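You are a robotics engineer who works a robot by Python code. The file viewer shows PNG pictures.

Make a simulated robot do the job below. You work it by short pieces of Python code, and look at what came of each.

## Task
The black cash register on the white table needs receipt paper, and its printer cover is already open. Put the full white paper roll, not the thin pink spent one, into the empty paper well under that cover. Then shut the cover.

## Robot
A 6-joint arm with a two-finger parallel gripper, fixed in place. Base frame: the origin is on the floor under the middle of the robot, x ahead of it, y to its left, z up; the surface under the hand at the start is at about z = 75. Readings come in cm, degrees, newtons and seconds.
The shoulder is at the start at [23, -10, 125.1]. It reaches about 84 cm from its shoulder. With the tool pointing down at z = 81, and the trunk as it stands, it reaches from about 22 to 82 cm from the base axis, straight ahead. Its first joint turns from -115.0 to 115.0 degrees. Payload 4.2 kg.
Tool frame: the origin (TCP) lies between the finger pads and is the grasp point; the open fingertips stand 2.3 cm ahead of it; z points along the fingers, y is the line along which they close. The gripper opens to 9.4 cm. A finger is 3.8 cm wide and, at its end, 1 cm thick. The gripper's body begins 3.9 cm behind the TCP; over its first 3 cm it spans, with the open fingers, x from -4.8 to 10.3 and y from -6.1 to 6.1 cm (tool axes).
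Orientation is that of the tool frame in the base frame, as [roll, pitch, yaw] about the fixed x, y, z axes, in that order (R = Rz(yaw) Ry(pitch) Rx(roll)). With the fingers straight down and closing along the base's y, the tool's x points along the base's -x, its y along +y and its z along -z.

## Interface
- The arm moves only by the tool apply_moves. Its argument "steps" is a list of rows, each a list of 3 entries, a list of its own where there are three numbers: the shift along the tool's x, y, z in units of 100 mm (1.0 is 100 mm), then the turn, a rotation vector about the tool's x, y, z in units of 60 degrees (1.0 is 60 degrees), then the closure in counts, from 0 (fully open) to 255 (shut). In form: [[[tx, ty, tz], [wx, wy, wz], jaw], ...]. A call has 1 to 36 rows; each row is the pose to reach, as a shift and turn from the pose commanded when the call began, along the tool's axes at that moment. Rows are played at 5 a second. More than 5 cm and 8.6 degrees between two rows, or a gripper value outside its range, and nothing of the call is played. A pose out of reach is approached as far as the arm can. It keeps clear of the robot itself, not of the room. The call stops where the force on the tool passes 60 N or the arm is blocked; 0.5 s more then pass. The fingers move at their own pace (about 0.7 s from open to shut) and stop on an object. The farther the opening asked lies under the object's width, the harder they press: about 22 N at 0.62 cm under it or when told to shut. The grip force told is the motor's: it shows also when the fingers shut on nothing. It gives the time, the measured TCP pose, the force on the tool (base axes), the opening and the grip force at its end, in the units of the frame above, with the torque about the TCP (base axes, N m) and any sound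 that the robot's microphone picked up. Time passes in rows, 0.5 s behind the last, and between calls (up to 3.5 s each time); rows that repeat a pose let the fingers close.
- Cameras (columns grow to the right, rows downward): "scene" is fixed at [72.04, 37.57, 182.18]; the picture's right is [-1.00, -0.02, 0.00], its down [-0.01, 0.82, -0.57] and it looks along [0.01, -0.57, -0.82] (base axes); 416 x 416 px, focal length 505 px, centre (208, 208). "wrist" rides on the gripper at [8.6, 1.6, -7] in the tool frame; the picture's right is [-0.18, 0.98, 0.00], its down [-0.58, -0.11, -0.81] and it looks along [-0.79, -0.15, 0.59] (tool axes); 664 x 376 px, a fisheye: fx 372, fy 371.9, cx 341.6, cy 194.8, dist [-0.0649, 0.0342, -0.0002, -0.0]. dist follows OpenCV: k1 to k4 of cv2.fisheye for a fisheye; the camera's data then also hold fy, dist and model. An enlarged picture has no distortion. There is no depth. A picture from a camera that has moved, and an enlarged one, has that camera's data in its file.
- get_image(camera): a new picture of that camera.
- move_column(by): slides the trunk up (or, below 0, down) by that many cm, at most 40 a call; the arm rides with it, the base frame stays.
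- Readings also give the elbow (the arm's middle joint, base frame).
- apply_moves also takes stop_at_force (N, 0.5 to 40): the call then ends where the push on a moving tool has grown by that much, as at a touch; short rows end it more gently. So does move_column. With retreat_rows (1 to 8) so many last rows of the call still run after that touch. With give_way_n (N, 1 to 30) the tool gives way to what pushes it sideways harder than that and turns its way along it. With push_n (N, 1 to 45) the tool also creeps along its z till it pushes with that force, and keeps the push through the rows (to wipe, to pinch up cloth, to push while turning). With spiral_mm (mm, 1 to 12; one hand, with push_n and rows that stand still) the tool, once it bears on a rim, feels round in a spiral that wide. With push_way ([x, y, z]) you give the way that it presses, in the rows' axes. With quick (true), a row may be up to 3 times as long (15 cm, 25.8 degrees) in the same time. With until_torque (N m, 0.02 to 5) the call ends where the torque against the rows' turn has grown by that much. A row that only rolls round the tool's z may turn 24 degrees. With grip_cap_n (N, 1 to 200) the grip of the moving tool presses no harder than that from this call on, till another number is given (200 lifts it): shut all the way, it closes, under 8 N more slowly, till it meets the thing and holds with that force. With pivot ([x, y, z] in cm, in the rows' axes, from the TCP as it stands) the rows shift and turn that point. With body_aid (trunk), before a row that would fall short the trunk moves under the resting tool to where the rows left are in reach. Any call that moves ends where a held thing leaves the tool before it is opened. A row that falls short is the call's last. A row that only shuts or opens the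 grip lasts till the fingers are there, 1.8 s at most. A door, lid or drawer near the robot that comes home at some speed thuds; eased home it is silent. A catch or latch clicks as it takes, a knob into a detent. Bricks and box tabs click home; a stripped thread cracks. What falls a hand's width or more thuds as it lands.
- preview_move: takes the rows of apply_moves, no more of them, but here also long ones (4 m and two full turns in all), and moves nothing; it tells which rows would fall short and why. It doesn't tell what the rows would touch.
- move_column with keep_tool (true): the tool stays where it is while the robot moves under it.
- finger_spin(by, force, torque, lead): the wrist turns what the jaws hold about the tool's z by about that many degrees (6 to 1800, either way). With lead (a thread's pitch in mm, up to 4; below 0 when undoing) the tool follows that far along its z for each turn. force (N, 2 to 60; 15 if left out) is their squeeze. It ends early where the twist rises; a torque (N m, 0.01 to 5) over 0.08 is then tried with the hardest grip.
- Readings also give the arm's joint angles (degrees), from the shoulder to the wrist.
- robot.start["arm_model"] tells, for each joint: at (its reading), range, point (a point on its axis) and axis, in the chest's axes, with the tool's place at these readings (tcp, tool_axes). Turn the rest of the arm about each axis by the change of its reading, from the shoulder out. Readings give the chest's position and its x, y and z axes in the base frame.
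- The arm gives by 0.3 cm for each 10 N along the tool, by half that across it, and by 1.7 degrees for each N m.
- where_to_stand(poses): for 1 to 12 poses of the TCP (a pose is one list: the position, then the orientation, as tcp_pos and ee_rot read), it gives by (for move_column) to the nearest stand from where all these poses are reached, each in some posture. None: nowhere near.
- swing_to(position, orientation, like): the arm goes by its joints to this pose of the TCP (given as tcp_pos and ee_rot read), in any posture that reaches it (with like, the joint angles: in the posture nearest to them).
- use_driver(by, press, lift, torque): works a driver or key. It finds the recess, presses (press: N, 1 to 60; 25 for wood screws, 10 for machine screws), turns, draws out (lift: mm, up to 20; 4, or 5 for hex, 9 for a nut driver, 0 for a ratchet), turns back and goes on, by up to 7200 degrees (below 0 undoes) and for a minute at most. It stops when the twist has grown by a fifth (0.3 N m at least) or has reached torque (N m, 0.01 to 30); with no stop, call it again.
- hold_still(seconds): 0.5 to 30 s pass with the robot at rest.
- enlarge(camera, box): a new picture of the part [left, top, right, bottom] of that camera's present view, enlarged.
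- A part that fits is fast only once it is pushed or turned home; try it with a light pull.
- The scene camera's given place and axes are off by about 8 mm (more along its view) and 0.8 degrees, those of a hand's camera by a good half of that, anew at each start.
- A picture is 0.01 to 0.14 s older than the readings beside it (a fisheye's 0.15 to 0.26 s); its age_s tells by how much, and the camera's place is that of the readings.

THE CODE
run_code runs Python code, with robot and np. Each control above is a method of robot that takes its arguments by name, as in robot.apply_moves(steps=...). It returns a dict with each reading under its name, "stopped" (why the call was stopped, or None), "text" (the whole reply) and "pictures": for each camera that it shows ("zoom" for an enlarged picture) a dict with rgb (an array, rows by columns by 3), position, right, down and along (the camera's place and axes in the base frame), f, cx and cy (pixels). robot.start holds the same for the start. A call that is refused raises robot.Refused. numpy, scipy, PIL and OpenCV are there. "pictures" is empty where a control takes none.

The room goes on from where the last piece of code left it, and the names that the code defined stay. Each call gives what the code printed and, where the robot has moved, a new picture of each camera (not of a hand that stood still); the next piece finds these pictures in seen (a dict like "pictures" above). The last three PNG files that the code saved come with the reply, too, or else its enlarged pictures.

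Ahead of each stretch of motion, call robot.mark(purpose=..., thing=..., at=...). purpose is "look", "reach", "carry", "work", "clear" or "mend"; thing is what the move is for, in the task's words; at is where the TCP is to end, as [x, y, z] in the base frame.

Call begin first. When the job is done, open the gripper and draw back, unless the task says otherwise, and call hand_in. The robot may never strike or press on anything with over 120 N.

Request:
begin()

```text
The code runs in /workdir/runs/start0.
time: 0.0
tcp_pos: [48.97, 11.38, 134.33]
ee_rot: [179.8, -0.1, 179.9]
ft_force: [0.2, -0.2, 0.0]
wrist_torque: [0.0, 0.0, 0.01]
gripper_width: 9.41
grip_force: 0.1
joint angles: [-39.5, -0.3, 0.0, 111.9, -0.2, 68.4, 39.8]
elbow: [25.73, -7.83, 160.2]
trunk travel left (down, up): [-84.6, 14.4]
chest position: [23.13, -0.03, 125.12]
chest axes: [[1.0, -0.0002, 0.0], [0.0002, 1.0, 0.0], [0.0, 0.0, 1.0]]
at 0 s; pictures: scene, wrist
```

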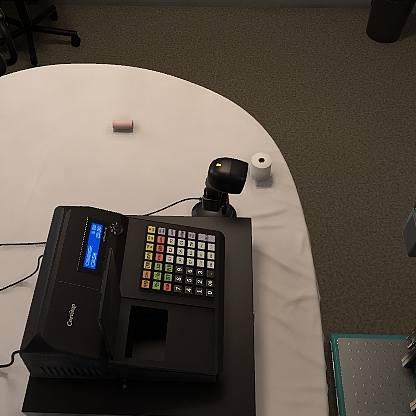

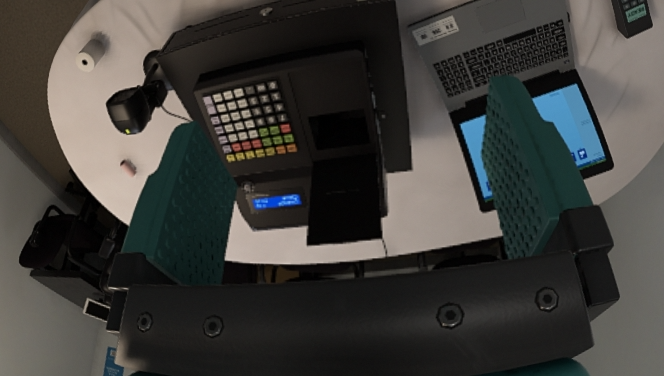

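```python
from PIL import Image
import cv2
print(robot.start.keys())
print(robot.start['text'])
print(robot.start['arm_model'])
for k,v in robot.start['pictures'].items():
    print(k,{a:b for a,b in v.items() if a!='rgb'})
def save(p,name,s=1):
    im=Image.fromarray(np.array(p['rgb']).astype(np.uint8))
    if s!=1: im=im.resize((int(im.width*s),int(im.height*s)),Image.LANCZOS)
    im.save(name)
z1=robot.enlarge(camera='scene',box=[0,190,230,416])
z2=robot.enlarge(camera='scene',box=[226,135,296,205])
z3=robot.enlarge(camera='wrist',box=[260,60,430,260])
for z in (z1,z2,z3):
    print({a:(b if a!='rgb' else b.shape) for a,b in z['pictures']['zoom'].items()})
```

```text
dict_keys(['stopped', 'text', 'time', 'tcp_pos', 'ee_rot', 'ft_force', 'wrist_torque', 'gripper_width', 'grip_force', 'joint angles', 'elbow', 'trunk travel left (down, up)', 'chest position', 'chest axes', 'pictures', 'arm_model'])
time: 0.0
tcp_pos: [48.97, 11.38, 134.33]
ee_rot: [179.8, -0.1, 179.9]
ft_force: [0.2, -0.2, 0.0]
wrist_torque: [0.0, 0.0, 0.01]
gripper_width: 9.41
grip_force: 0.1
joint angles: [-39.5, -0.3, 0.0, 111.9, -0.2, 68.4, 39.8]
elbow: [25.73, -7.83, 160.2]
trunk travel left (down, up): [-84.6, 14.4]
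chest position: [23.13, -0.03, 125.12]
chest axes: [[1.0, -0.0002, 0.0], [0.0002, 1.0, 0.0], [0.0, 0.0, 1.0]]
{'at': [-39.52, -0.29, 0.0, 111.9, -0.25, 68.41, 39.79], 'range': [[-112.0, 112.0], [-18.0, 155.0], [0.0, 0.0], [2.0, 147.0], [-84.0, 84.0], [-115.0, 115.0], [-172.0, 172.0]], 'point': [[0.0, -10.0, -9.99], [-0.01, -10.0, 0.01], [-0.05, -10.03, 10.5], [2.68, -7.78, 35.01], [20.51, 6.92, 29.78], [25.94, 11.45, 26.98], [25.93, 11.46, 19.98]], 'axis': [[0.0, 0.0, -1.0], [-0.6363, 0.7714, -0.0001], [0.0, 0.0, 0.0], [-0.6363, 0.7714, -0.0001], [-0.2841, -0.2344, -0.9297], [-0.6394, 0.7689, 0.0015], [-0.0012, 0.001, -1.0]], 'slides': [False, False, False, False, False, False, False], 'tcp': [25.92, 11.47, 9.28], 'tool_axes': [[-1.0, 0.0008, 0.0012], [0.0008, 1.0, 0.001], [-0.0012, 0.001, -1.0]]}
scene {'position': array([ 72.04,  37.57, 182.18]), 'right': array([-0.9999, -0.0173,  0.    ]), 'down': array([-0.0142,  0.8205, -0.5714]), 'along': array([ 0.0099, -0.5714, -0.8206]), 'f': 505.4, 'cx': 208.0, 'cy': 208.0, 'age_s': 0.064}
wrist {'position': array([ 40.46,  13.03, 141.31]), 'right': array([1.855e-01, 9.826e-01, 9.000e-04]), 'down': array([ 0.583 , -0.1107,  0.8049]), 'along': array([ 0.791 , -0.1487, -0.5934]), 'f': 372.0, 'cx': 341.6, 'cy': 194.8, 'fy': 371.9, 'dist': array([-0.0649,  0.0342, -0.0002, -0.    ]), 'model': 'fisheye', 'age_s': 0.202}
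{'position': array([ 72.04,  37.57, 182.18]), 'right': array([-0.9999, -0.0173,  0.    ]), 'down': array([-0.0142,  0.8205, -0.5714]), 'along': array([ 0.0099, -0.5714, -0.8206]), 'f': 914.2, 'cx': 376.2, 'cy': 39.8, 'age_s': 0.064, 'rgb': (416, 416, 3)}
{'position': array([ 72.04,  37.57, 182.18]), 'right': array([-0.9999, -0.0173,  0.    ]), 'down': array([-0.0142,  0.8205, -0.5714]), 'along': array([ 0.0099, -0.5714, -0.8206]), 'f': 3003.8, 'cx': -107.0, 'cy': 433.8, 'age_s': 0.064, 'rgb': (416, 416, 3)}
{'position': array([ 40.46,  13.03, 141.31]), 'right': array([1.855e-01, 9.826e-01, 9.000e-04]), 'down': array([ 0.583 , -0.1107,  0.8049]), 'along': array([ 0.791 , -0.1487, -0.5934]), 'f': 1157.5, 'cx': 319.9, 'cy': 453.4, 'age_s': 0.202, 'rgb': (664, 664, 3)}
at 0 s; pictures: 002_zoom.png, 003_zoom.png, 004_zoom.png
```

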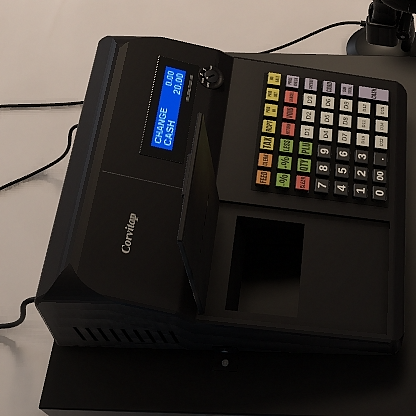

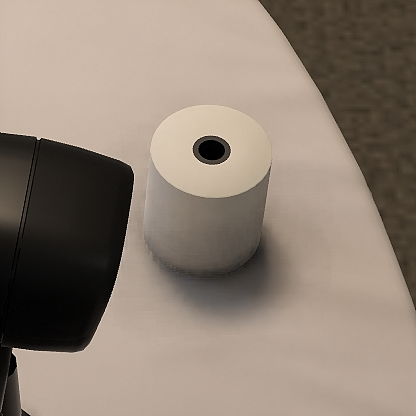

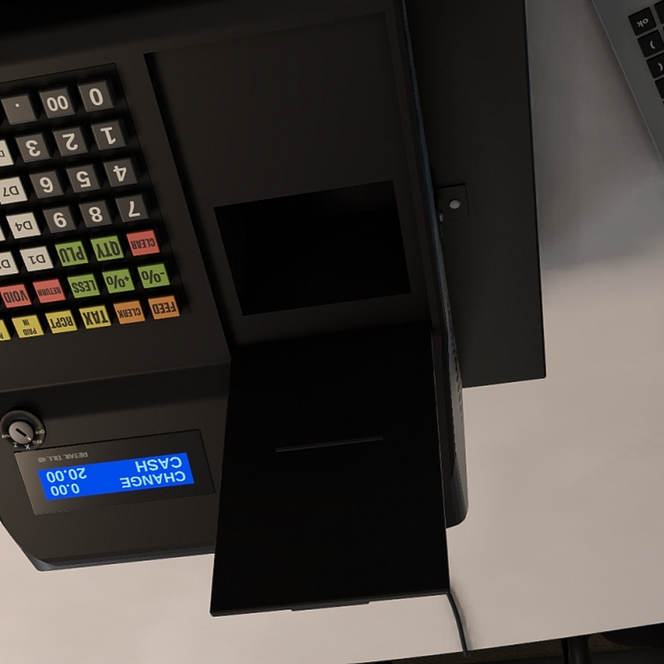

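```python
def gam(p,g=0.45,s=1):
    a=np.array(p['rgb']).astype(float)/255
    a=(a**g*255).clip(0,255).astype(np.uint8)
    im=Image.fromarray(a)
    if s!=1: im=im.resize((int(im.width*s),int(im.height*s)),Image.BICUBIC)
    return im
def zoom(cam,box): return robot.enlarge(camera=cam,box=box)['pictures']['zoom']
S1=zoom('scene',[85,240,235,390])
W1=zoom('wrist',[260,50,460,250])
W2=zoom('wrist',[55,15,175,135])
gam(S1,0.45,2).save('a.png'); gam(W1,0.45,1.5).save('b.png'); gam(W2,0.8,1).save('c.png')
for z in (S1,W1,W2): print(z['f'],z['cx'],z['cy'],z['right'],z['down'],z['along'])
```

```text
1401.8 341.1 -88.7 [-0.9999 -0.0173  0.    ] [-0.0142  0.8205 -0.5714] [ 0.0099 -0.5714 -0.8206]
1120.0 267.0 487.2 [1.855e-01 9.826e-01 9.000e-04] [ 0.583  -0.1107  0.8049] [ 0.791  -0.1487 -0.5934]
1001.5 1157.3 783.5 [1.855e-01 9.826e-01 9.000e-04] [ 0.583  -0.1107  0.8049] [ 0.791  -0.1487 -0.5934]
at 0 s; pictures: a.png, b.png, c.png
```

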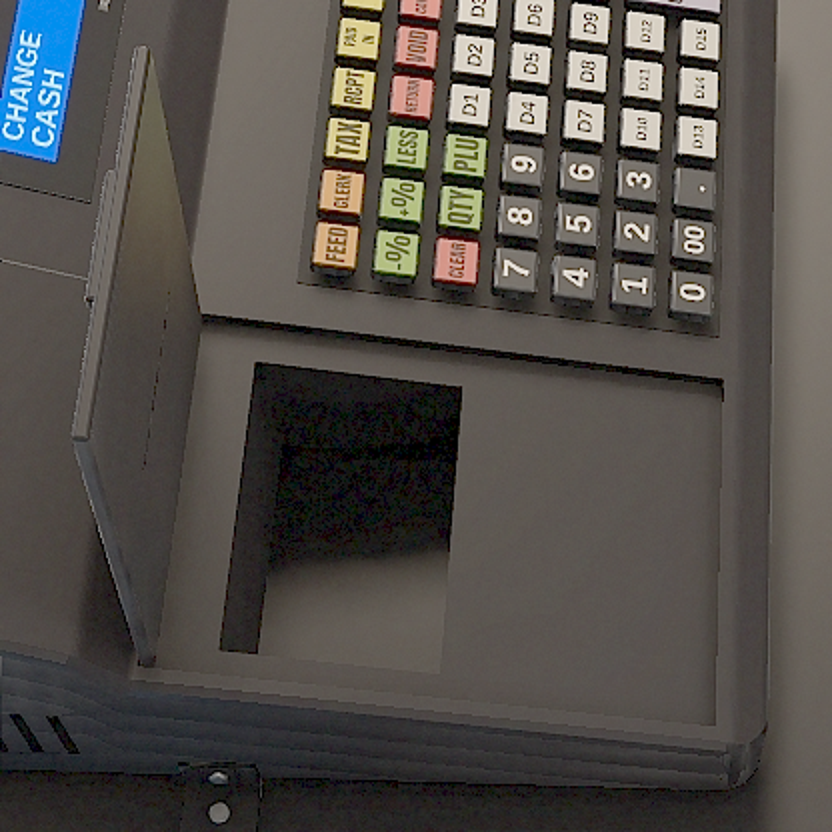

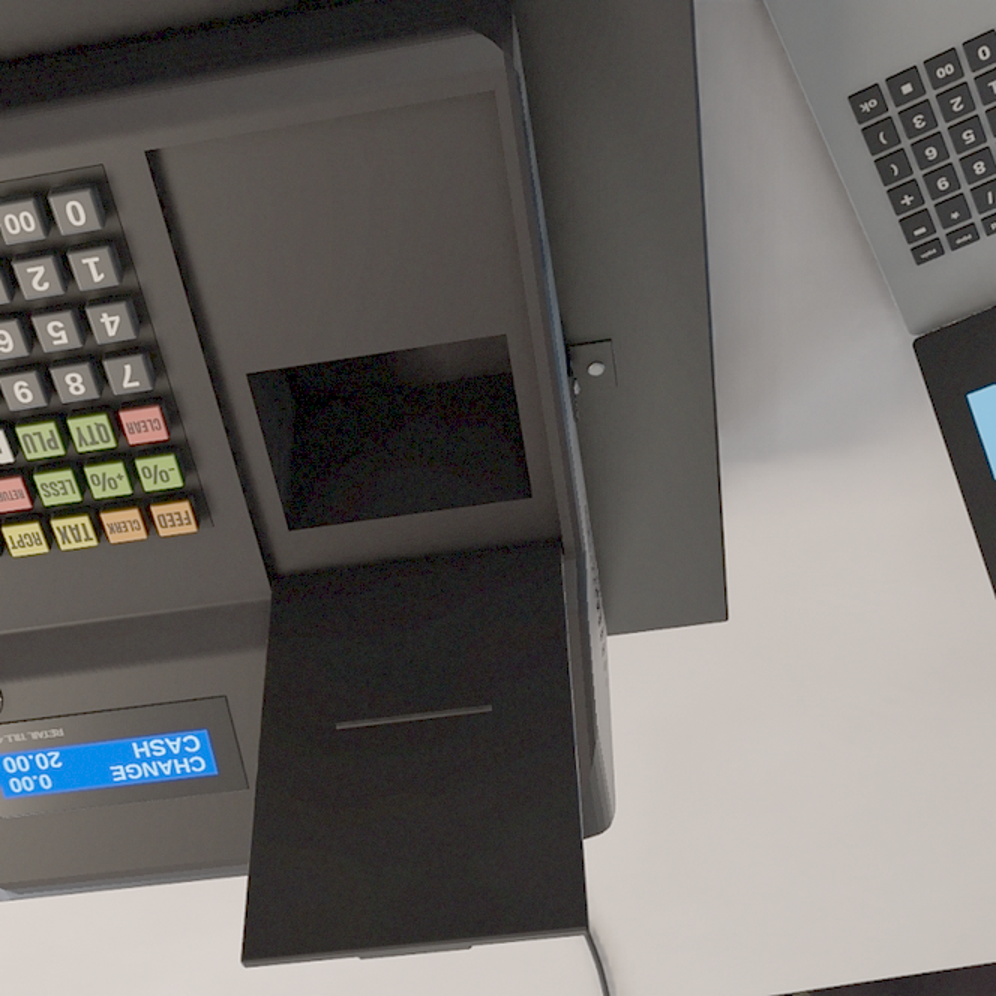

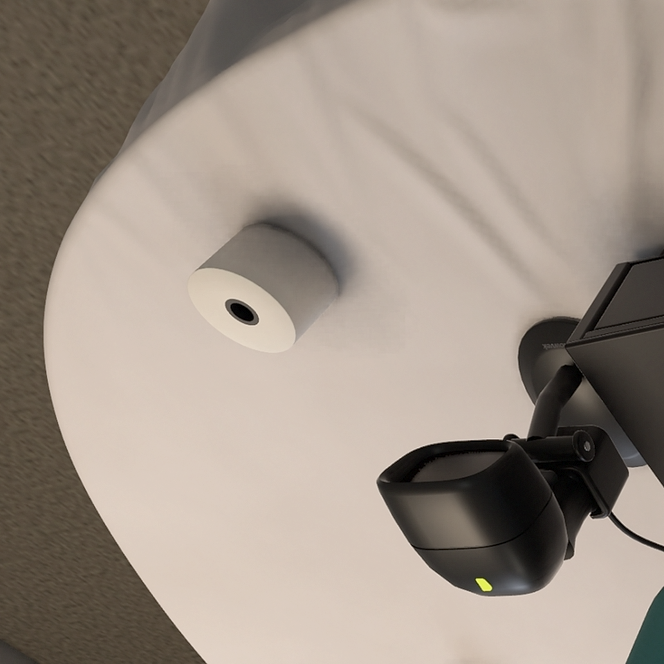

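```python
np.set_printoptions(precision=2,suppress=True,linewidth=150)
def ray(p,u,v,s=1):
    u=(u+0.5)/s-0.5 if s!=1 else u; v=(v+0.5)/s-0.5 if s!=1 else v
    if p.get('model')=='fisheye':
        K=np.array([[p['f'],0,p['cx']],[0,p['fy'],p['cy']],[0,0,1]])
        x,y=cv2.fisheye.undistortPoints(np.array([[[u,v]]],float),K,np.array(p['dist'],float))[0,0]
    else:
        x=(u-p['cx'])/p['f']; y=(v-p['cy'])/p['f']
    d=x*np.array(p['right'])+y*np.array(p['down'])+np.array(p['along'])
    return np.array(p['position'],float),d/np.linalg.norm(d)
def tri(*rays):
    A=np.zeros((3,3));b=np.zeros(3)
    for o,d in rays:
        M=np.eye(3)-np.outer(d,d);A+=M;b+=M@o
    X=np.linalg.solve(A,b)
    return X,[round(float(np.linalg.norm(np.cross(X-o,d))),2) for o,d in rays]
def atz(r,z):
    o,d=r; return o+d*(z-o[2])/d[2]
def proj(p,X,s=1):
    X=np.atleast_2d(X)-np.array(p['position'])
    c=np.stack([X@p['right'],X@p['down'],X@p['along']],1)
    if p.get('model')=='fisheye':
        r=np.hypot(c[:,0],c[:,1]);th=np.arctan2(r,c[:,2]);k=p['dist']
        td=th*(1+k[0]*th**2+k[1]*th**4+k[2]*th**6+k[3]*th**8)
        uv=np.stack([p['f']*td*c[:,0]/r+p['cx'],p['fy']*td*c[:,1]/r+p['cy']],1)
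    else: uv=np.stack([p['f']*c[:,0]/c[:,2]+p['cx'],p['f']*c[:,1]/c[:,2]+p['cy']],1)
    return (uv+0.5)*s-0.5
pts={'A':((255,362),(288,530)),'B':((462,387),(247,373)),'C':((441,673),(506,335)),'D':((219,650),(532,497)),
'rec1':((724,381),(146,150)),'rec2':((716,725),(495,91)),'cov1':((148,47),(243,961)),'cov2':((88,438),(587,929)),
'hinge2':((153,664),(561,542)),'hinge1':((201,320),(273,578)),
'k0':((692,292),(76,212)),'k7':((515,270),(128,373)),'feed':((335,246),(174,519))}
P={}
for k,(a,b) in pts.items():
    P[k],e=tri(ray(S1,*a,2),ray(W1,*b,1.5));print(k,P[k],e)
Z2=z2['pictures']['zoom']
print('roll top',tri(ray(Z2,211,150),ray(W2,241,312)))
for a,b in ('AB','BC','CD','DA'): print(a,b,np.linalg.norm(P[a]-P[b]),P[a]-P[b])
```

```text
A [86.75 -0.23 96.33] [0.12, 0.12]
B [80.03 -0.15 94.79] [0.1, 0.1]
C [80.11  9.34 94.67] [0.05, 0.05]
D [86.88  9.3  96.17] [0.12, 0.12]
rec1 [71.31 -1.24 93.38] [0.01, 0.01]
rec2 [71.46 10.29 93.14] [0.01, 0.01]
cov1 [ 87.53  -1.29 114.77] [0.22, 0.22]
cov2 [ 87.62  10.06 114.69] [0.15, 0.15]
hinge2 [88.68 10.11 97.04] [0.18, 0.18]
hinge1 [88.54 -1.28 97.11] [0.17, 0.17]
k0 [72.44 -3.94 94.5 ] [0.05, 0.05]
k7 [78.42 -4.01 95.74] [0.09, 0.09]
feed [84.35 -4.01 97.3 ] [0.11, 0.11]
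roll top (array([ 60.22, -43.96,  85.86]), [0.19, 0.19])
A B 6.895451952869501 [ 6.72 -0.07  1.54]
B C 9.49723962762008 [-0.08 -9.5   0.11]
C D 6.935834560516303 [-6.77  0.04 -1.5 ]
D A 9.528009774249757 [ 0.13  9.53 -0.16]
at 0 s; pictures: none, as the robot has not moved
```

```python
def avgzoom(cam,box,n=6):
    zs=[zoom(cam,box) for _ in range(n)]
    p=dict(zs[0]); p['rgb']=np.mean([z['rgb'] for z in zs],0); return p
S2=avgzoom('scene',[110,297,180,367],8)
W3=avgzoom('wrist',[295,90,385,170],8)
gam(S2,0.35,2).save('a.png'); gam(W3,0.35,1.25).save('b.png')
S3=avgzoom('scene',[226,135,296,205],3)
gam(S3,0.9,2).save('c.png')
```

```text
at 0 s; pictures: a.png, b.png, c.png
```

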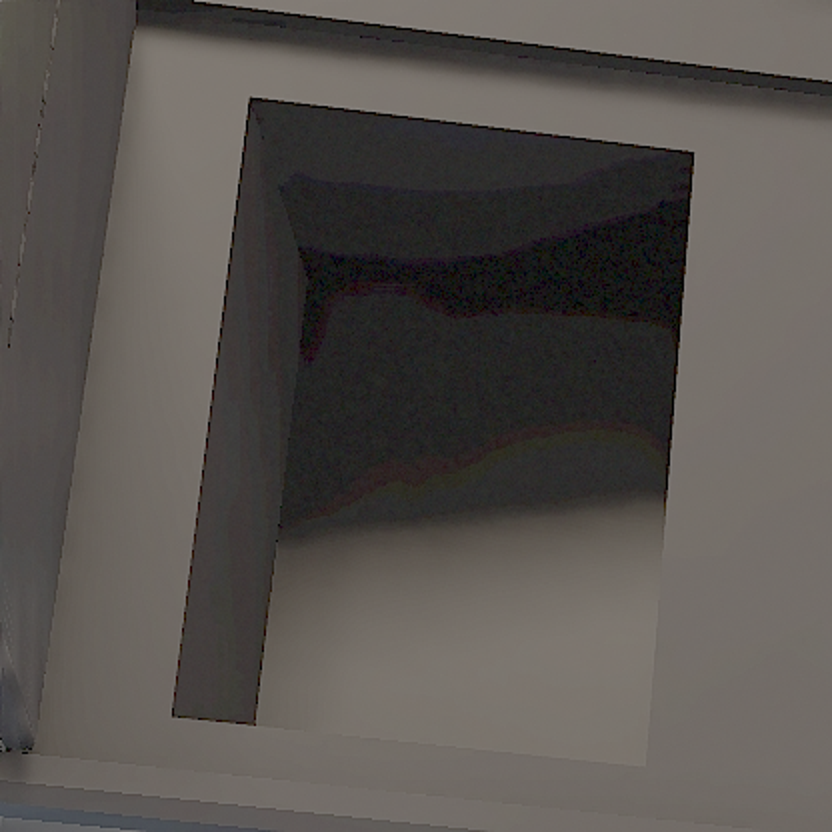

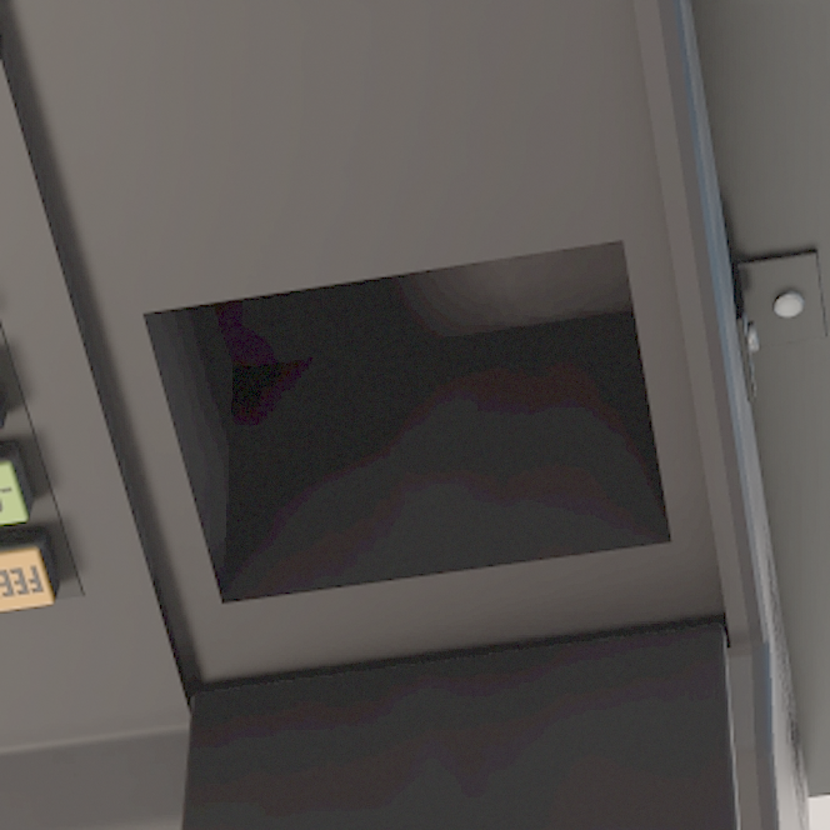

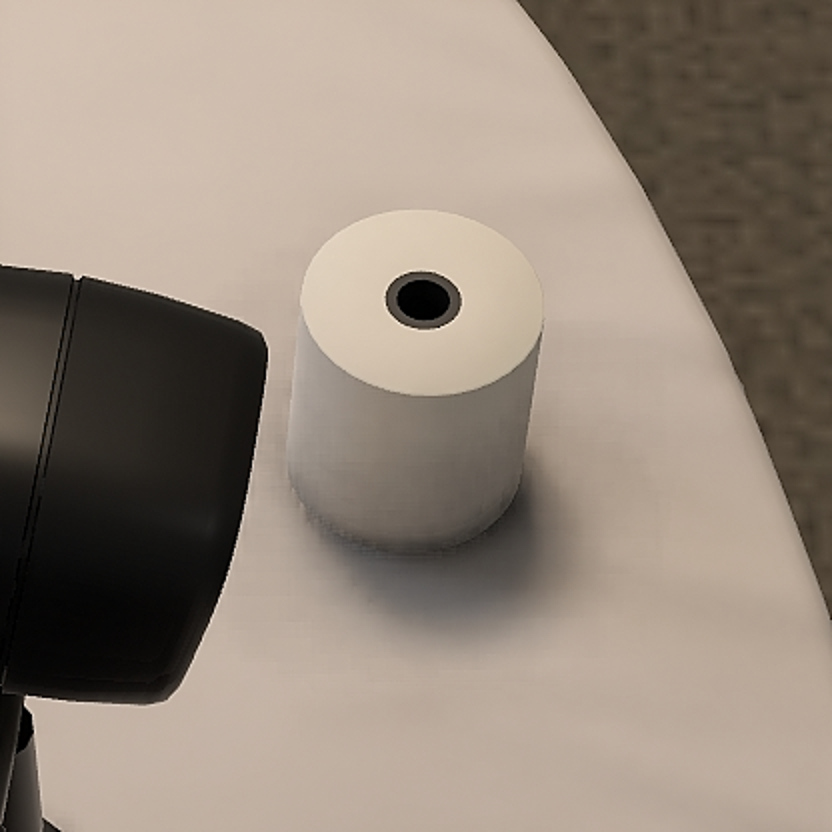

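```python
pts={'A':((249,98),(222,602)),'B':((693,152),(145,313)),'C':((646,767),(623,240)),'D':((173,716),(671,541)),'Af':((307,275),(233,366))}
for k,(a,b) in pts.items():
    P[k],e=tri(ray(S2,*a,2),ray(W3,*b,1.25));print(k,P[k],e)
for zt in (80.7,83,85.8):
    c=atz(ray(S3,423,300,2),zt); l=atz(ray(S3,301,298,2),zt); r=atz(ray(S3,544,308,2),zt); f=atz(ray(S3,425,396,2),zt)
    print(zt,c,np.linalg.norm(l-r),[ (h,proj(S3,f-[0,0,h],2)[0]) for h in (5,5.7)])
S4=avgzoom('scene',[90,90,160,160],2); W4=avgzoom('wrist',[95,80,195,190],2)
S5=avgzoom('scene',[180,145,270,235],3)
gam(S4,0.9,2).save('a.png'); gam(W4,0.6,1.25).save('b.png'); gam(S5,0.5,2).save('c.png')
```

```text
A [86.74 -0.2  96.35] [0.13, 0.13]
B [80.02 -0.14 94.8 ] [0.09, 0.09]
C [80.13  9.35 94.57] [0.05, 0.05]
D [86.86  9.32 96.19] [0.11, 0.11]
Af [86.68 -0.25 89.21] [0.15, 0.15]
80.7 [ 59.5  -48.59  80.7 ] 5.343337298490225 [(5, array([405.57, 537.11])), (5.7, array([402.95, 556.25]))]
83 [ 59.79 -46.63  83.  ] 5.222232885930824 [(5, array([405.14, 540.29])), (5.7, array([402.45, 559.84]))]
85.8 [ 60.13 -44.26  85.8 ] 5.074801427162862 [(5, array([404.58, 544.36])), (5.7, array([401.82, 564.44]))]
at 0 s; pictures: a.png, b.png, c.png
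```

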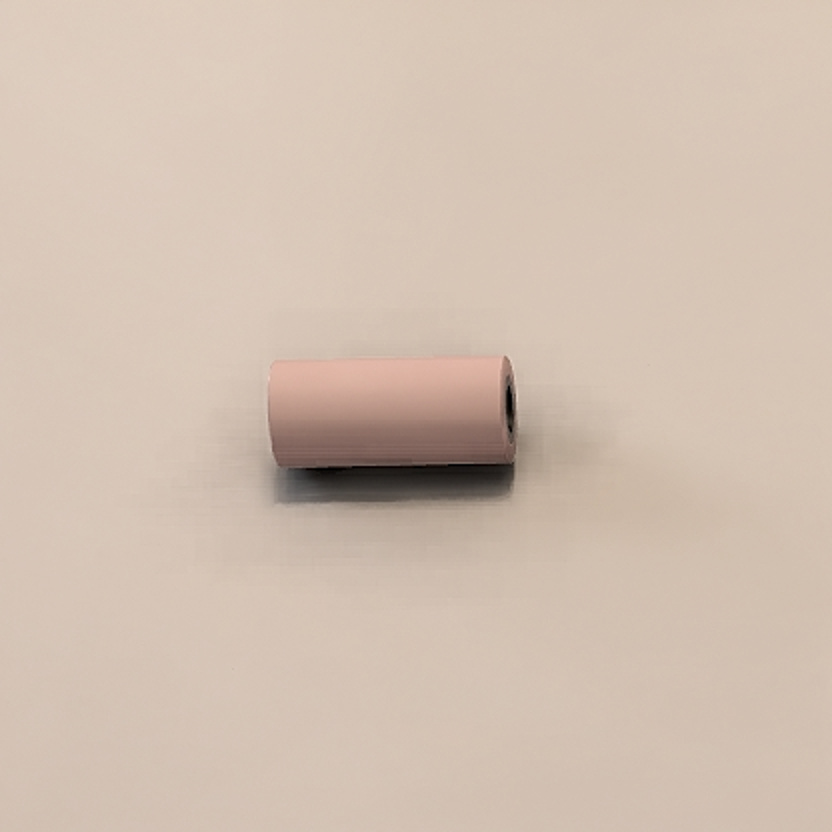

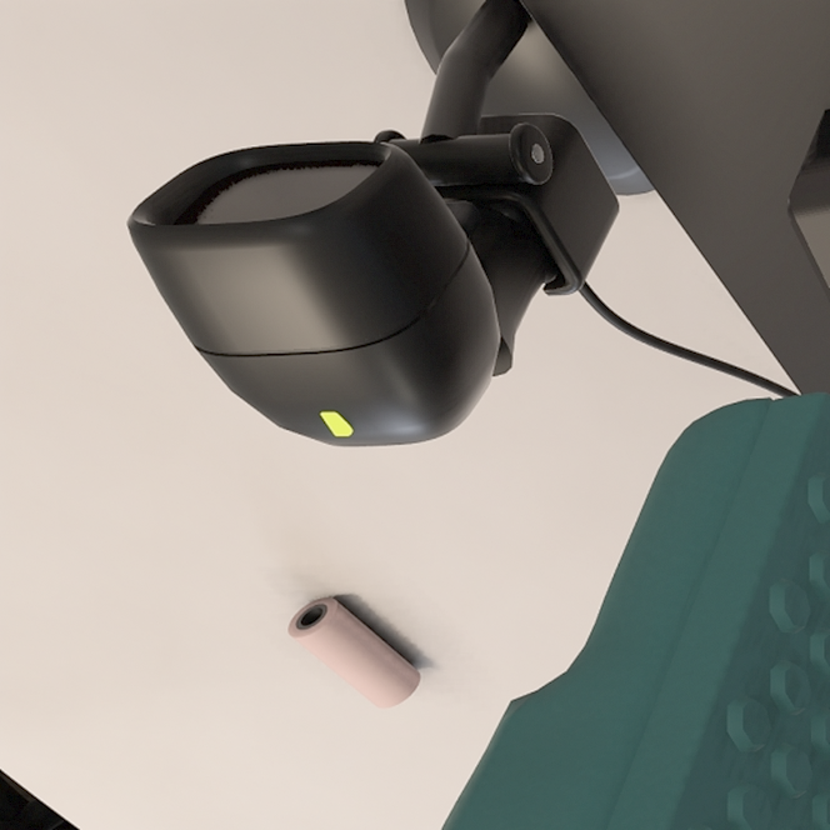

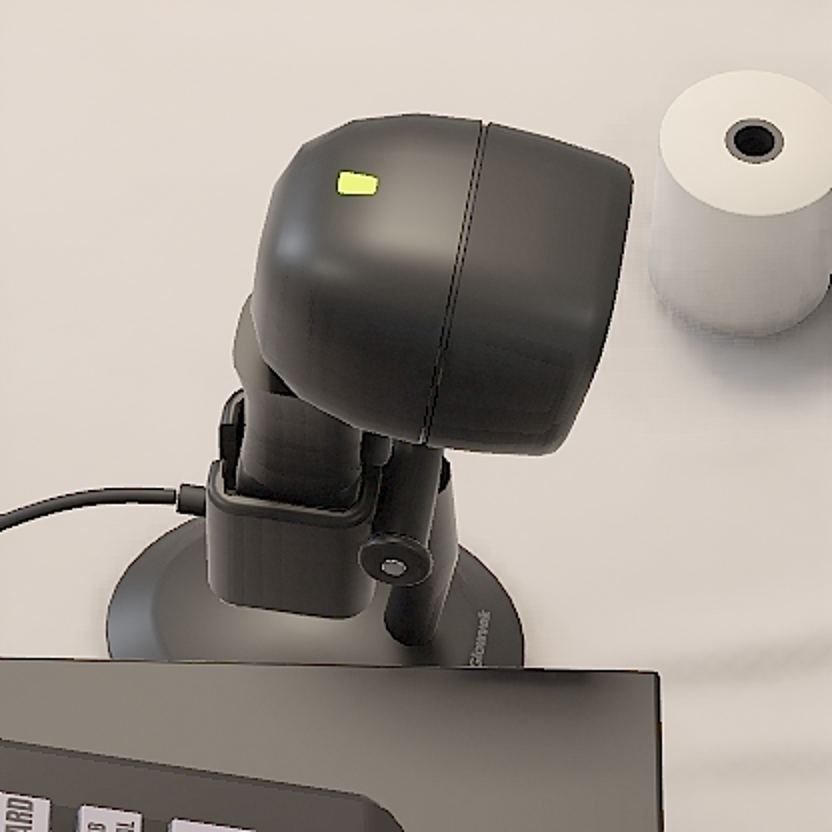

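```python
from scipy.spatial.transform import Rotation as Rot, Slerp
from scipy.optimize import least_squares
def pose_of(r): return np.array(r['tcp_pos'],float),Rot.from_euler('xyz',r['ee_rot'],degrees=True).as_matrix()
p0,R0=pose_of(robot.start)
for w in (W1,W2,W3,W4): w['R']=R0
obs={
'A':[(S2,249,98,2),(W3,222,602,1.25)],'B':[(S2,693,152,2),(W3,145,313,1.25)],'C':[(S2,646,767,2),(W3,623,240,1.25)],'D':[(S2,173,716,2),(W3,671,541,1.25)],'Af':[(S2,307,275,2),(W3,233,366,1.25)],
'rec1':[(S1,724,381,2),(W1,146,150,1.5)],'rec2':[(S1,716,725,2),(W1,495,91,1.5)],'cov1':[(S1,148,47,2),(W1,243,961,1.5)],'cov2':[(S1,88,438,2),(W1,587,929,1.5)],
'hinge2':[(S1,153,664,2),(W1,561,542,1.5)],
'k0':[(S1,692,292,2),(W1,76,212,1.5)],'k7':[(S1,515,270,2),(W1,128,373,1.5)],'feed':[(S1,335,246,2),(W1,174,519,1.5)],
'roll':[(S3,423,300,2),(W2,241,312,1)],'pink':[(S4,510,408,2),(W4,311,616,1.25)],'led':[(S5,357,183,2),(W4,336,424,1.25)],'screw':[(S5,393,567,2),(W4,538,154,1.25)],'drawer':[(S5,660,672,2),(W2,566,346,1)]}
def corr(p,x):
    q=dict(p)
    if 'R' in p: dR=Rot.from_rotvec(p['R']@np.radians(x[9:12])).as_matrix(); dp=p['R']@x[6:9]
    else: dR=Rot.from_rotvec(np.radians(x[3:6])).as_matrix(); dp=x[0:3]
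    q['position']=np.array(p['position'])+dp
    for k in ('right','down','along'): q[k]=dR@np.array(p[k])
    return q
def solve(extra=None,verbose=True):
    keys=list(obs)
    X0=np.array([tri(*[ray(*o) for o in obs[k]])[0] for k in keys])
    def res(v):
        x=v[:12];X=dict(zip(keys,v[12:].reshape(-1,3)))
        r=list(x[0:3]/0.6)+list(x[3:6]/0.55)+list(x[6:9]/0.33)+list(x[9:12]/0.3)
        for k in keys:
            for (p,u,vv,s) in obs[k]:
                o,d=ray(corr(p,x),u,vv,s); e=X[k]-o
                r+=list(np.cross(e/np.linalg.norm(e),d)/0.0012)
        if extra: r+=extra(X)
        return np.array(r)
    s=least_squares(res,np.r_[np.zeros(12),X0.ravel()])
    X=dict(zip(keys,s.x[12:].reshape(-1,3)))
    C=np.linalg.inv(s.jac.T@s.jac); sd=np.sqrt(np.diag(C))
    if verbose:
        print('cal',s.x[:12],'cost',s.cost)
        for i,k in enumerate(keys): print(k,X[k],sd[12+3*i:15+3*i])
    return s.x[:12],X
def ex(X): return [(X['roll'][2]-80.7)/0.6,(X['roll'][2]-5.7-X['pink'][2]+1.2)/0.15,(X['A'][2]-X['D'][2])/0.03,(X['B'][2]-X['C'][2])/0.03,(X['cov1'][2]-X['cov2'][2])/0.03]
cal,X=solve(ex)
```

```text
cal [ 0.23  0.36  0.24  0.   -0.22  0.76  0.07 -0.11  0.2  -0.08  0.11  0.25] cost 3.526581806757368
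A [88.24 -0.83 94.3 ] [0.55 0.48 0.5 ]
B [81.34 -0.8  92.64] [0.52 0.47 0.52]
C [81.31  9.06 92.64] [0.51 0.43 0.52]
D [88.23  9.05 94.3 ] [0.54 0.44 0.5 ]
Af [88.24 -0.89 86.79] [0.57 0.5  0.58]
rec1 [72.39 -2.01 91.06] [0.48 0.47 0.55]
rec2 [72.38 10.   91.18] [0.48 0.42 0.57]
cov1 [ 88.92  -1.86 113.48] [0.51 0.44 0.39]
cov2 [ 88.89   9.84 113.48] [0.5  0.4  0.39]
hinge2 [90.07  9.89 95.22] [0.56 0.44 0.52]
k0 [73.59 -4.82 92.15] [0.49 0.48 0.53]
k7 [79.75 -4.86 93.51] [0.51 0.49 0.52]
feed [85.85 -4.82 95.18] [0.54 0.49 0.5 ]
roll [ 61.31 -48.26  81.13] [0.53 0.83 0.55]
pink [ 97.5  -64.5   76.64] [0.77 1.04 0.57]
led [ 72.44 -33.48  96.64] [0.51 0.68 0.49]
screw [ 71.32 -30.02  85.69] [0.53 0.69 0.6 ]
drawer [ 64.71 -26.34  86.53] [0.49 0.66 0.6 ]
at 0 s; pictures: none, as the robot has not moved
```

```python
AM=robot.start['arm_model']
AX=np.array(AM['axis']);PT=np.array(AM['point']);Q0=np.array(AM['at']);RNG=np.array(AM['range'])
TA=np.array(AM['tool_axes']).T
U,_,Vt=np.linalg.svd(TA);TA=U@Vt
def fk(q,chest,allp=False):
    R=np.eye(3);t=np.zeros(3);ps=[]
    for i in range(7):
        ps.append(R@PT[i]+t+chest)
        if i==2: continue
        Ri=Rot.from_rotvec(AX[i]/np.linalg.norm(AX[i])*np.radians(q[i]-Q0[i])).as_matrix()
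        t=t+R@(PT[i]-Ri@PT[i]);R=R@Ri
    p=R@np.array(AM['tcp'])+t+chest
    return (p,R@TA,ps) if allp else (p,R@TA)
IDX=[0,1,3,4,5,6]
def ik(p,R,q0,chest):
    def f(v):
        q=np.zeros(7);q[IDX]=v;pp,RR=fk(q,chest)
        return np.r_[pp-p,np.degrees(Rot.from_matrix(RR@R.T).as_rotvec())*0.3]
    s=least_squares(f,np.clip(np.array(q0)[IDX],RNG[IDX,0]+.01,RNG[IDX,1]-.01),bounds=(RNG[IDX,0],RNG[IDX,1]))
    q=np.zeros(7);q[IDX]=s.x;return q,float(np.linalg.norm(s.fun))
def ori(psi,tilt):
    # psi: azimuth of tool x when vertical; tilt>0: fingers swing toward psi (camera side up)
    a=np.radians(psi);x=np.array([np.cos(a),np.sin(a),0]);z=np.array([0,0,-1.]);y=np.cross(z,x)
    return np.stack([x,y,z],1)@Rot.from_rotvec([0,np.radians(tilt),0]).as_matrix()
ch0=np.array(robot.start['chest position'])
print(fk(Q0,ch0))
for dz in (0,-10,-18):
  ch=ch0+[0,0,dz];print('dz',dz)
  for psi in (10,20,30,45,60):
    R=ori(psi,60);q,e=ik(np.array([61.3,-48.3,78.5])-R[:,2],R,[50,80,0,60,0,60,90],ch)
    R=ori(psi,-30);q2,e2=ik(np.array([61.5,-52,78])-R[:,2],R,[50,80,0,60,0,60,90],ch)
    R=ori(psi+90,0);q3,e3=ik(np.array([61.5,-52,80]),R,[50,80,0,60,0,60,0],ch)
    print(psi,q.round(),round(e,1),q2.round(),round(e2,1),q3.round(),round(e3,1))
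  R=ori(180,-15);print('well',ik(np.array([84.3,4.1,91.5]),R,[-13,60,0,60,0,60,0],ch))
  R=ori(180,-28);print('cover',ik(np.array([92.5,4.1,115]),R,[-13,60,0,60,0,60,0],ch))
S0=robot.start['pictures']['scene']
print('edge',[atz(ray(corr(S0,cal),u,v),75.3) for u,v in [(316,260),(303,205),(285,160),(265,130),(230,100)]])
print('scanner',tri(ray(corr(S5,cal),630,170,2),ray(corr(W4,cal),130,222,1.25)))
for uv in [(415,113),(485,122),(555,452),(255,300)]: print([atz(ray(corr(S5,cal),*uv,2),z) for z in (92,95)])
print('base',[atz(ray(corr(S5,cal),*uv,2),76) for uv in [(106,620),(524,650)]])
```

```text
(array([ 49.05,  11.44, 134.4 ]), array([[-1.,  0., -0.],
       [ 0.,  1.,  0.],
       [ 0.,  0., -1.]]))
dz 0
10 [ 70. 106.   0.  52. -58.   2. 114.] 0.0 [ 36. 107.   0.  21.  38.  58. 101.] 3.5 [48. 93.  0. 49. -0. 38. 32.] 0.0
20 [ 70. 115.   0.  27. -65.  18. 123.] 0.0 [ 35. 108.   0.  21.  41.  55.  90.] 2.8 [48. 93.  0. 49. -0. 38. 22.] 0.0
30 [ 70. 117.   0.  20. -68.  25. 124.] 1.6 [ 34. 108.   0.  21.  43.  51.  81.] 2.0 [48. 93.  0. 49. -0. 38. 12.] 0.0
45 [ 69. 114.   0.  23. -68.  34. 116.] 4.1 [ 33. 109.   0.  20.  44.  46.  68.] 0.5 [48. 93.  0. 49. -0. 38. -3.] 0.0
60 [ 67. 111.   0.  25. -66.  42. 107.] 6.4 [ 34. 100.   0.  44.  35.  30.  67.] 0.0 [ 48.  93.   0.  49.  -0.  38. -18.] 0.0
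well (array([-14.56,  77.29,   0.  ,  60.86,   4.19,  27.25,  12.16]), 1.488035034475642e-14)
cover (array([-14.08,  61.68,   0.  ,  49.68,   8.7 ,  41.03,   6.75]), 5.43022876341319e-15)
dz -10
10 [ 70.  87.   0.  77. -58.  -1. 109.] 0.0 [35. 96.  0. 29. 50. 64. 90.] 1.8 [48. 76.  0. 66. -0. 38. 32.] 0.0
20 [ 70.  91.   0.  66. -62.  12. 110.] 0.0 [34. 96.  0. 28. 53. 60. 80.] 1.0 [48. 76.  0. 66. -0. 38. 22.] 0.0
30 [ 70.  96.   0.  51. -69.  24. 116.] 0.0 [33. 97.  0. 28. 55. 57. 71.] 0.1 [48. 76.  0. 66. -0. 38. 12.] 0.0
45 [ 69. 105.   0.  26. -80.  37. 127.] 1.7 [33. 86.  0. 53. 40. 40. 75.] 0.0 [48. 76.  0. 66. -0. 38. -3.] 0.0
60 [ 68. 102.   0.  29. -79.  44. 119.] 4.3 [34. 81.  0. 65. 34. 27. 69.] 0.0 [ 48.  76.   0.  66.  -0.  38. -18.] 0.0
well (array([-14.59,  64.32,   0.  ,  68.5 ,   4.43,  32.57,  11.72]), 1.677979395471795e-14)
cover (array([-14.46,  57.93,   0.  ,  38.76,  11.93,  55.49,   2.95]), 3.083772903388733e-11)
dz -18
10 [ 70.  75.   0.  88. -58.  -0. 110.] 0.0 [34. 86.  0. 35. 58. 66. 82.] 1.3 [48. 66.  0. 72. -0. 42. 32.] 0.0
20 [ 70.  77.   0.  79. -62.  12. 110.] 0.0 [33. 87.  0. 34. 61. 63. 72.] 0.4 [48. 66.  0. 72. -0. 42. 22.] 0.0
30 [ 70.  82.   0.  67. -68.  23. 114.] 0.0 [33. 80.  0. 49. 50. 54. 76.] 0.0 [48. 66.  0. 72. -0. 42. 12.] 0.0
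45 [ 69.  94.   0.  37. -84.  37. 130.] 0.5 [33. 74.  0. 64. 41. 41. 74.] 0.0 [48. 66.  0. 72. -0. 42. -3.] 0.0
60 [ 68.  92.   0.  38. -84.  45. 123.] 3.3 [34. 70.  0. 74. 35. 29. 67.] 0.0 [ 48.  66.   0.  72.  -0.  42. -18.] 0.0
well (array([-14.65,  55.91,   0.  ,  69.76,   4.87,  39.7 ,  11.05]), 3.629848418285939e-14)
cover (array([-15.15,  61.19,   0.  ,  17.75,  19.75,  71.06,  -5.52]), 0.7327387338978371)
edge [array([ 48.49, -22.1 ,  75.3 ]), array([ 50.37, -38.26,  75.3 ]), array([ 54.17, -53.38,  75.3 ]), array([ 59.31, -64.57,  75.3 ]), array([ 69.5 , -76.73,  75.3 ])]
scanner (array([ 65.83, -35.29,  95.14]), [0.02, 0.02])
[array([ 71.03, -39.63,  92.  ]), array([ 71.07, -37.05,  95.  ])]
[array([ 69.25, -39.38,  92.  ]), array([ 69.35, -36.81,  95.  ])]
[array([ 67.54, -29.04,  92.  ]), array([ 67.7 , -26.82,  95.  ])]
[array([ 74.9 , -33.49,  92.  ]), array([ 74.81, -31.12,  95.  ])]
base [array([ 79.13, -34.78,  76.  ]), array([ 67.59, -34.1 ,  76.  ])]
at 0 s; pictures: none, as the robot has not moved
```

```python
def bez(ps):
    ps=np.array(ps,float)
    def f(s):
        q=ps.copy()
        while len(q)>1: q=q[:-1]*(1-s)+q[1:]*s
        return q[0]
    return f
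def sm(s,a=0,b=1):
    t=np.clip((s-a)/(b-a),0,1);return t*t*(3-2*t)
def timed(fn,vmax=4.0,wmax=7.8,acc=3,dec=4):
    ss=np.linspace(0,1,401);Ps=[fn(s) for s in ss]
    c=np.r_[0,np.cumsum([max(np.linalg.norm(b[0]-a[0])/vmax,np.degrees(Rot.from_matrix(a[1].T@b[1]).magnitude())/wmax,1e-6) for a,b in zip(Ps,Ps[1:])])]
    n=1
    while True:
        w=np.array([min(1,(i+1)/(acc+1e-9),(n-i)/(dec+1e-9)) for i in range(n)])
        if w.sum()>=c[-1]: break
        n+=1
    return [fn(s) for s in np.interp(np.cumsum(w)/w.sum()*c[-1],c,ss)]
def jaw(w): return float(np.clip(255*(1-w/9.41),0,255))
def rows(path,base):
    p,R=base
    return [[(R.T@(a-p)/10).tolist(),(np.degrees(Rot.from_matrix(R.T@B).as_rotvec())/60).tolist(),int(round(j))] for a,B,j in path]
def boxpts(lo,hi,n=5):
    g=np.meshgrid(*[np.linspace(a,b,n) for a,b in zip(lo,hi)]);return np.stack([x.ravel() for x in g],1)
HAND=np.r_[boxpts([-4.8,-6.1,-10],[10.3,6.1,-3.9],7),boxpts([-5,-6,-22],[5,6,-10])]
OB={'scan':([65.5,-39,86],[76,-28,97.5]),'scanbase':([67.5,-40.3,75],[79,-28.5,78]),'post':([69,-37,75],[77,-29,88]),'table':([49,-80,70],[130,60,75.3]),'drawer':([64.5,-26.5,75],[107,16,86.6]),'reg':([70.5,-23,86],[103,11,92])}
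def clear(path,q,ch):
    out={k:99 for k in OB};qs=[];em=0
    for p,R,j in path:
        q,e=ik(p,R,q,ch);qs.append(q);em=max(em,e)
        ps=fk(q,ch,True)[2]
        W=HAND@R.T+p; F=np.array([ps[3]*(1-t)+ps[5]*t for t in np.linspace(0,1,8)])
        for k,(lo,hi) in OB.items():
            d=lambda A:np.linalg.norm(np.maximum(np.maximum(np.array(lo)-A,A-np.array(hi)),0),axis=1).min()
            out[k]=round(min(out[k],d(W),d(F)-5.5),1)
    qs=np.array(qs);print(len(path),'rows',out,'ikerr',round(em,2),'\nqmin',qs.min(0).round(),'qmax',qs.max(0).round(),'dq',np.abs(np.diff(qs,axis=0)).max(0).round() if len(qs)>1 else '')
    return qs
last=robot.start
Rg=ori(10,60); G=np.array([61.3,-48.3,78.6]); pre=G-Rg[:,2]*8.0
B=bez([p0,[49,-15,122],pre-Rg[:,2]*12+[0,3,8],pre])
path=timed(lambda s:(B(s),ori(180-170*min(1,s/0.97),60*sm(s,0.25,1)),0))
qs=clear(path,Q0,ch0)
print(robot.preview_move(steps=rows(path,pose_of(last)))['text'])
for psi,xy in ((70,(62,-54)),(80,(63,-54.5)),(90,(63,-54.5))):
    R=ori(psi,-30);R2=ori(psi+90,-15);c=np.r_[xy,78]
    clear([(c-R[:,2],R,0),(c-R2[:,2]*2,R2,0)],qs[-1],ch0)
```

```text
28 rows {'scan': np.float64(11.2), 'scanbase': np.float64(18.7), 'post': np.float64(16.1), 'table': np.float64(5.1), 'drawer': np.float64(20.3), 'reg': np.float64(25.0)} ikerr 0.0 
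qmin [-38.  -7.   0.  67. -60.   5.  41.] qmax [ 79.  98.   0. 142.  -0.  67. 104.] dq [8. 6. 0. 6. 6. 7. 6.]
every row is in reach
2 rows {'scan': np.float64(-0.8), 'scanbase': np.float64(2.6), 'post': np.float64(4.0), 'table': np.float64(1.8), 'drawer': np.float64(12.3), 'reg': np.float64(16.4)} ikerr 0.0 
qmin [ 36.  90.   0.  44.  -8.  19. -29.] qmax [52. 99.  0. 59. 32. 24. 58.] dq [17.  9.  0. 14. 40.  5. 87.]
2 rows {'scan': np.float64(-0.4), 'scanbase': np.float64(2.5), 'post': np.float64(3.9), 'table': np.float64(1.8), 'drawer': np.float64(13.4), 'reg': np.float64(16.8)} ikerr 0.0 
qmin [ 37.  92.   0.  48. -11.  18. -37.] qmax [53. 98.  0. 52. 28. 24. 51.] dq [16.  5.  0.  4. 39.  6. 88.]
2 rows {'scan': np.float64(0.0), 'scanbase': np.float64(2.0), 'post': np.float64(3.1), 'table': np.float64(1.8), 'drawer': np.float64(13.6), 'reg': np.float64(16.1)} ikerr 0.0 
qmin [ 38.  94.   0.  48. -14.  10. -46.] qmax [54. 95.  0. 55. 24. 28. 44.] dq [16.  1.  0.  7. 37. 18. 90.]
at 0 s; pictures: scene, wrist
```

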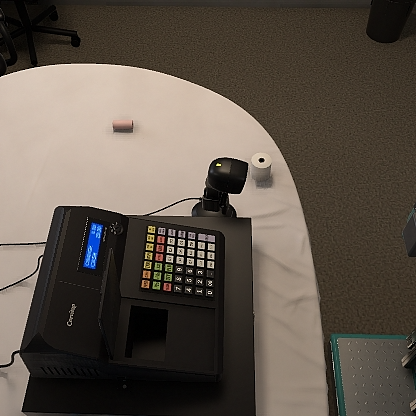

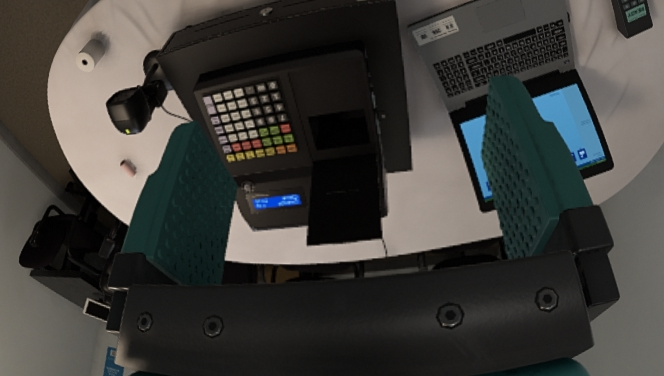

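```python
B=bez([p0,[55,-14,123],pre-Rg[:,2]*9+[0,2,10],pre])
path=timed(lambda s:(B(s),ori(180-170*min(1,s/0.97),60*sm(s,0.25,1)),0))
qs=clear(path,Q0,ch0)
def go(path,base=None,**kw):
    global last,cmd
    last=robot.apply_moves(steps=rows(path,base or pose_of(last)),**kw)
    cmd=path[-1][:2]
    print(last['text']);return last
robot.mark(purpose='reach',thing='full white paper roll',at=(G-Rg[:,2]).tolist())
go(path);print(pre)
```

```text
27 rows {'scan': np.float64(11.2), 'scanbase': np.float64(18.7), 'post': np.float64(16.1), 'table': np.float64(5.1), 'drawer': np.float64(20.3), 'reg': np.float64(23.9)} ikerr 0.0 
qmin [-38.  -4.   0.  67. -60.   5.  40.] qmax [ 79.  98.   0. 136.  -0.  67. 104.] dq [8. 6. 0. 6. 6. 7. 6.]
time: 5.9
tcp_pos: [54.37, -49.54, 82.73]
ee_rot: [179.9, -59.7, 10.1]
ft_force: [0.1, -0.3, 0.5]
wrist_torque: [-0.02, -0.04, 0.01]
gripper_width: 9.41
grip_force: 0.0
joint angles: [77.1, 97.3, 0.0, 67.9, -60.0, 4.9, 104.2]
elbow: [30.71, -43.41, 117.14]
joints allow a turn about the tool's z of: [60.0, -270.0]
trunk travel left (down, up): [-84.6, 14.4]
chest position: [23.13, -0.04, 125.12]
chest axes: [[1.0, 0.0, -0.0001], [0.0, 1.0, 0.0002], [0.0001, -0.0002, 1.0]]
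[ 54.48 -49.5   82.6 ]
at 6 s; pictures: scene, wrist
```

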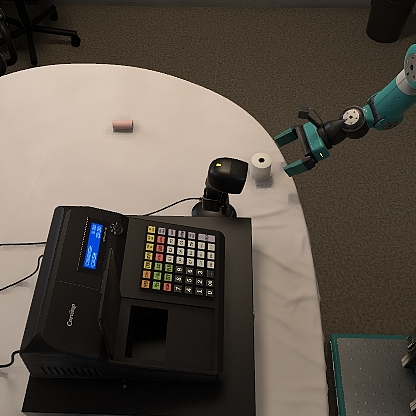

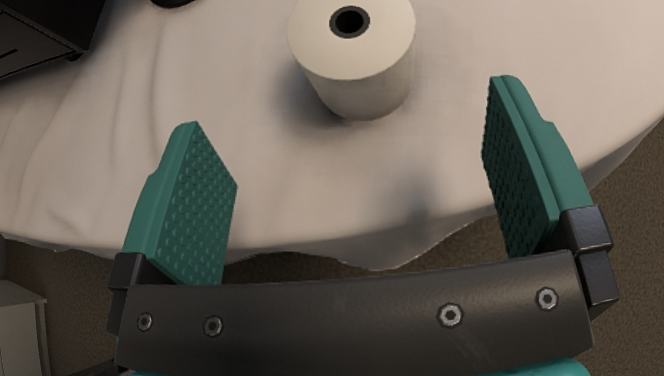

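```python
p1,R1=pose_of(last)
W5=avgzoom('wrist',[275,0,425,150],2);W5['R']=R1
S6=avgzoom('scene',[245,80,375,210],3)
Wf1=dict(seen['wrist']);Wf1['R']=R1
gam(W5,0.8,1.25).save('a.png')
from PIL import ImageDraw
im=gam(S6,0.6,2);d=ImageDraw.Draw(im)
tips=np.array([[x,y,2.3] for x in (-1.9,1.9) for y in (-4.7,4.7)]+[[8.6,1.6,-7],[0,0,-17.7]])@R1.T+p1
for u,v in proj(corr(S6,cal),tips,2): d.ellipse([u-3,v-3,u+3,v+3],outline='red')
im.save('b.png')
im=gam(Wf1,0.6,2);d=ImageDraw.Draw(im)
for u,v in proj(corr(Wf1,cal),tips[:4],2): d.ellipse([u-3,v-3,u+3,v+3],outline='red')
for u,v in proj(Wf1,tips[:4],2): d.ellipse([u-3,v-3,u+3,v+3],outline='yellow')
im.save('c.png')
```

```text
at 6 s; pictures: a.png, b.png, c.png
```

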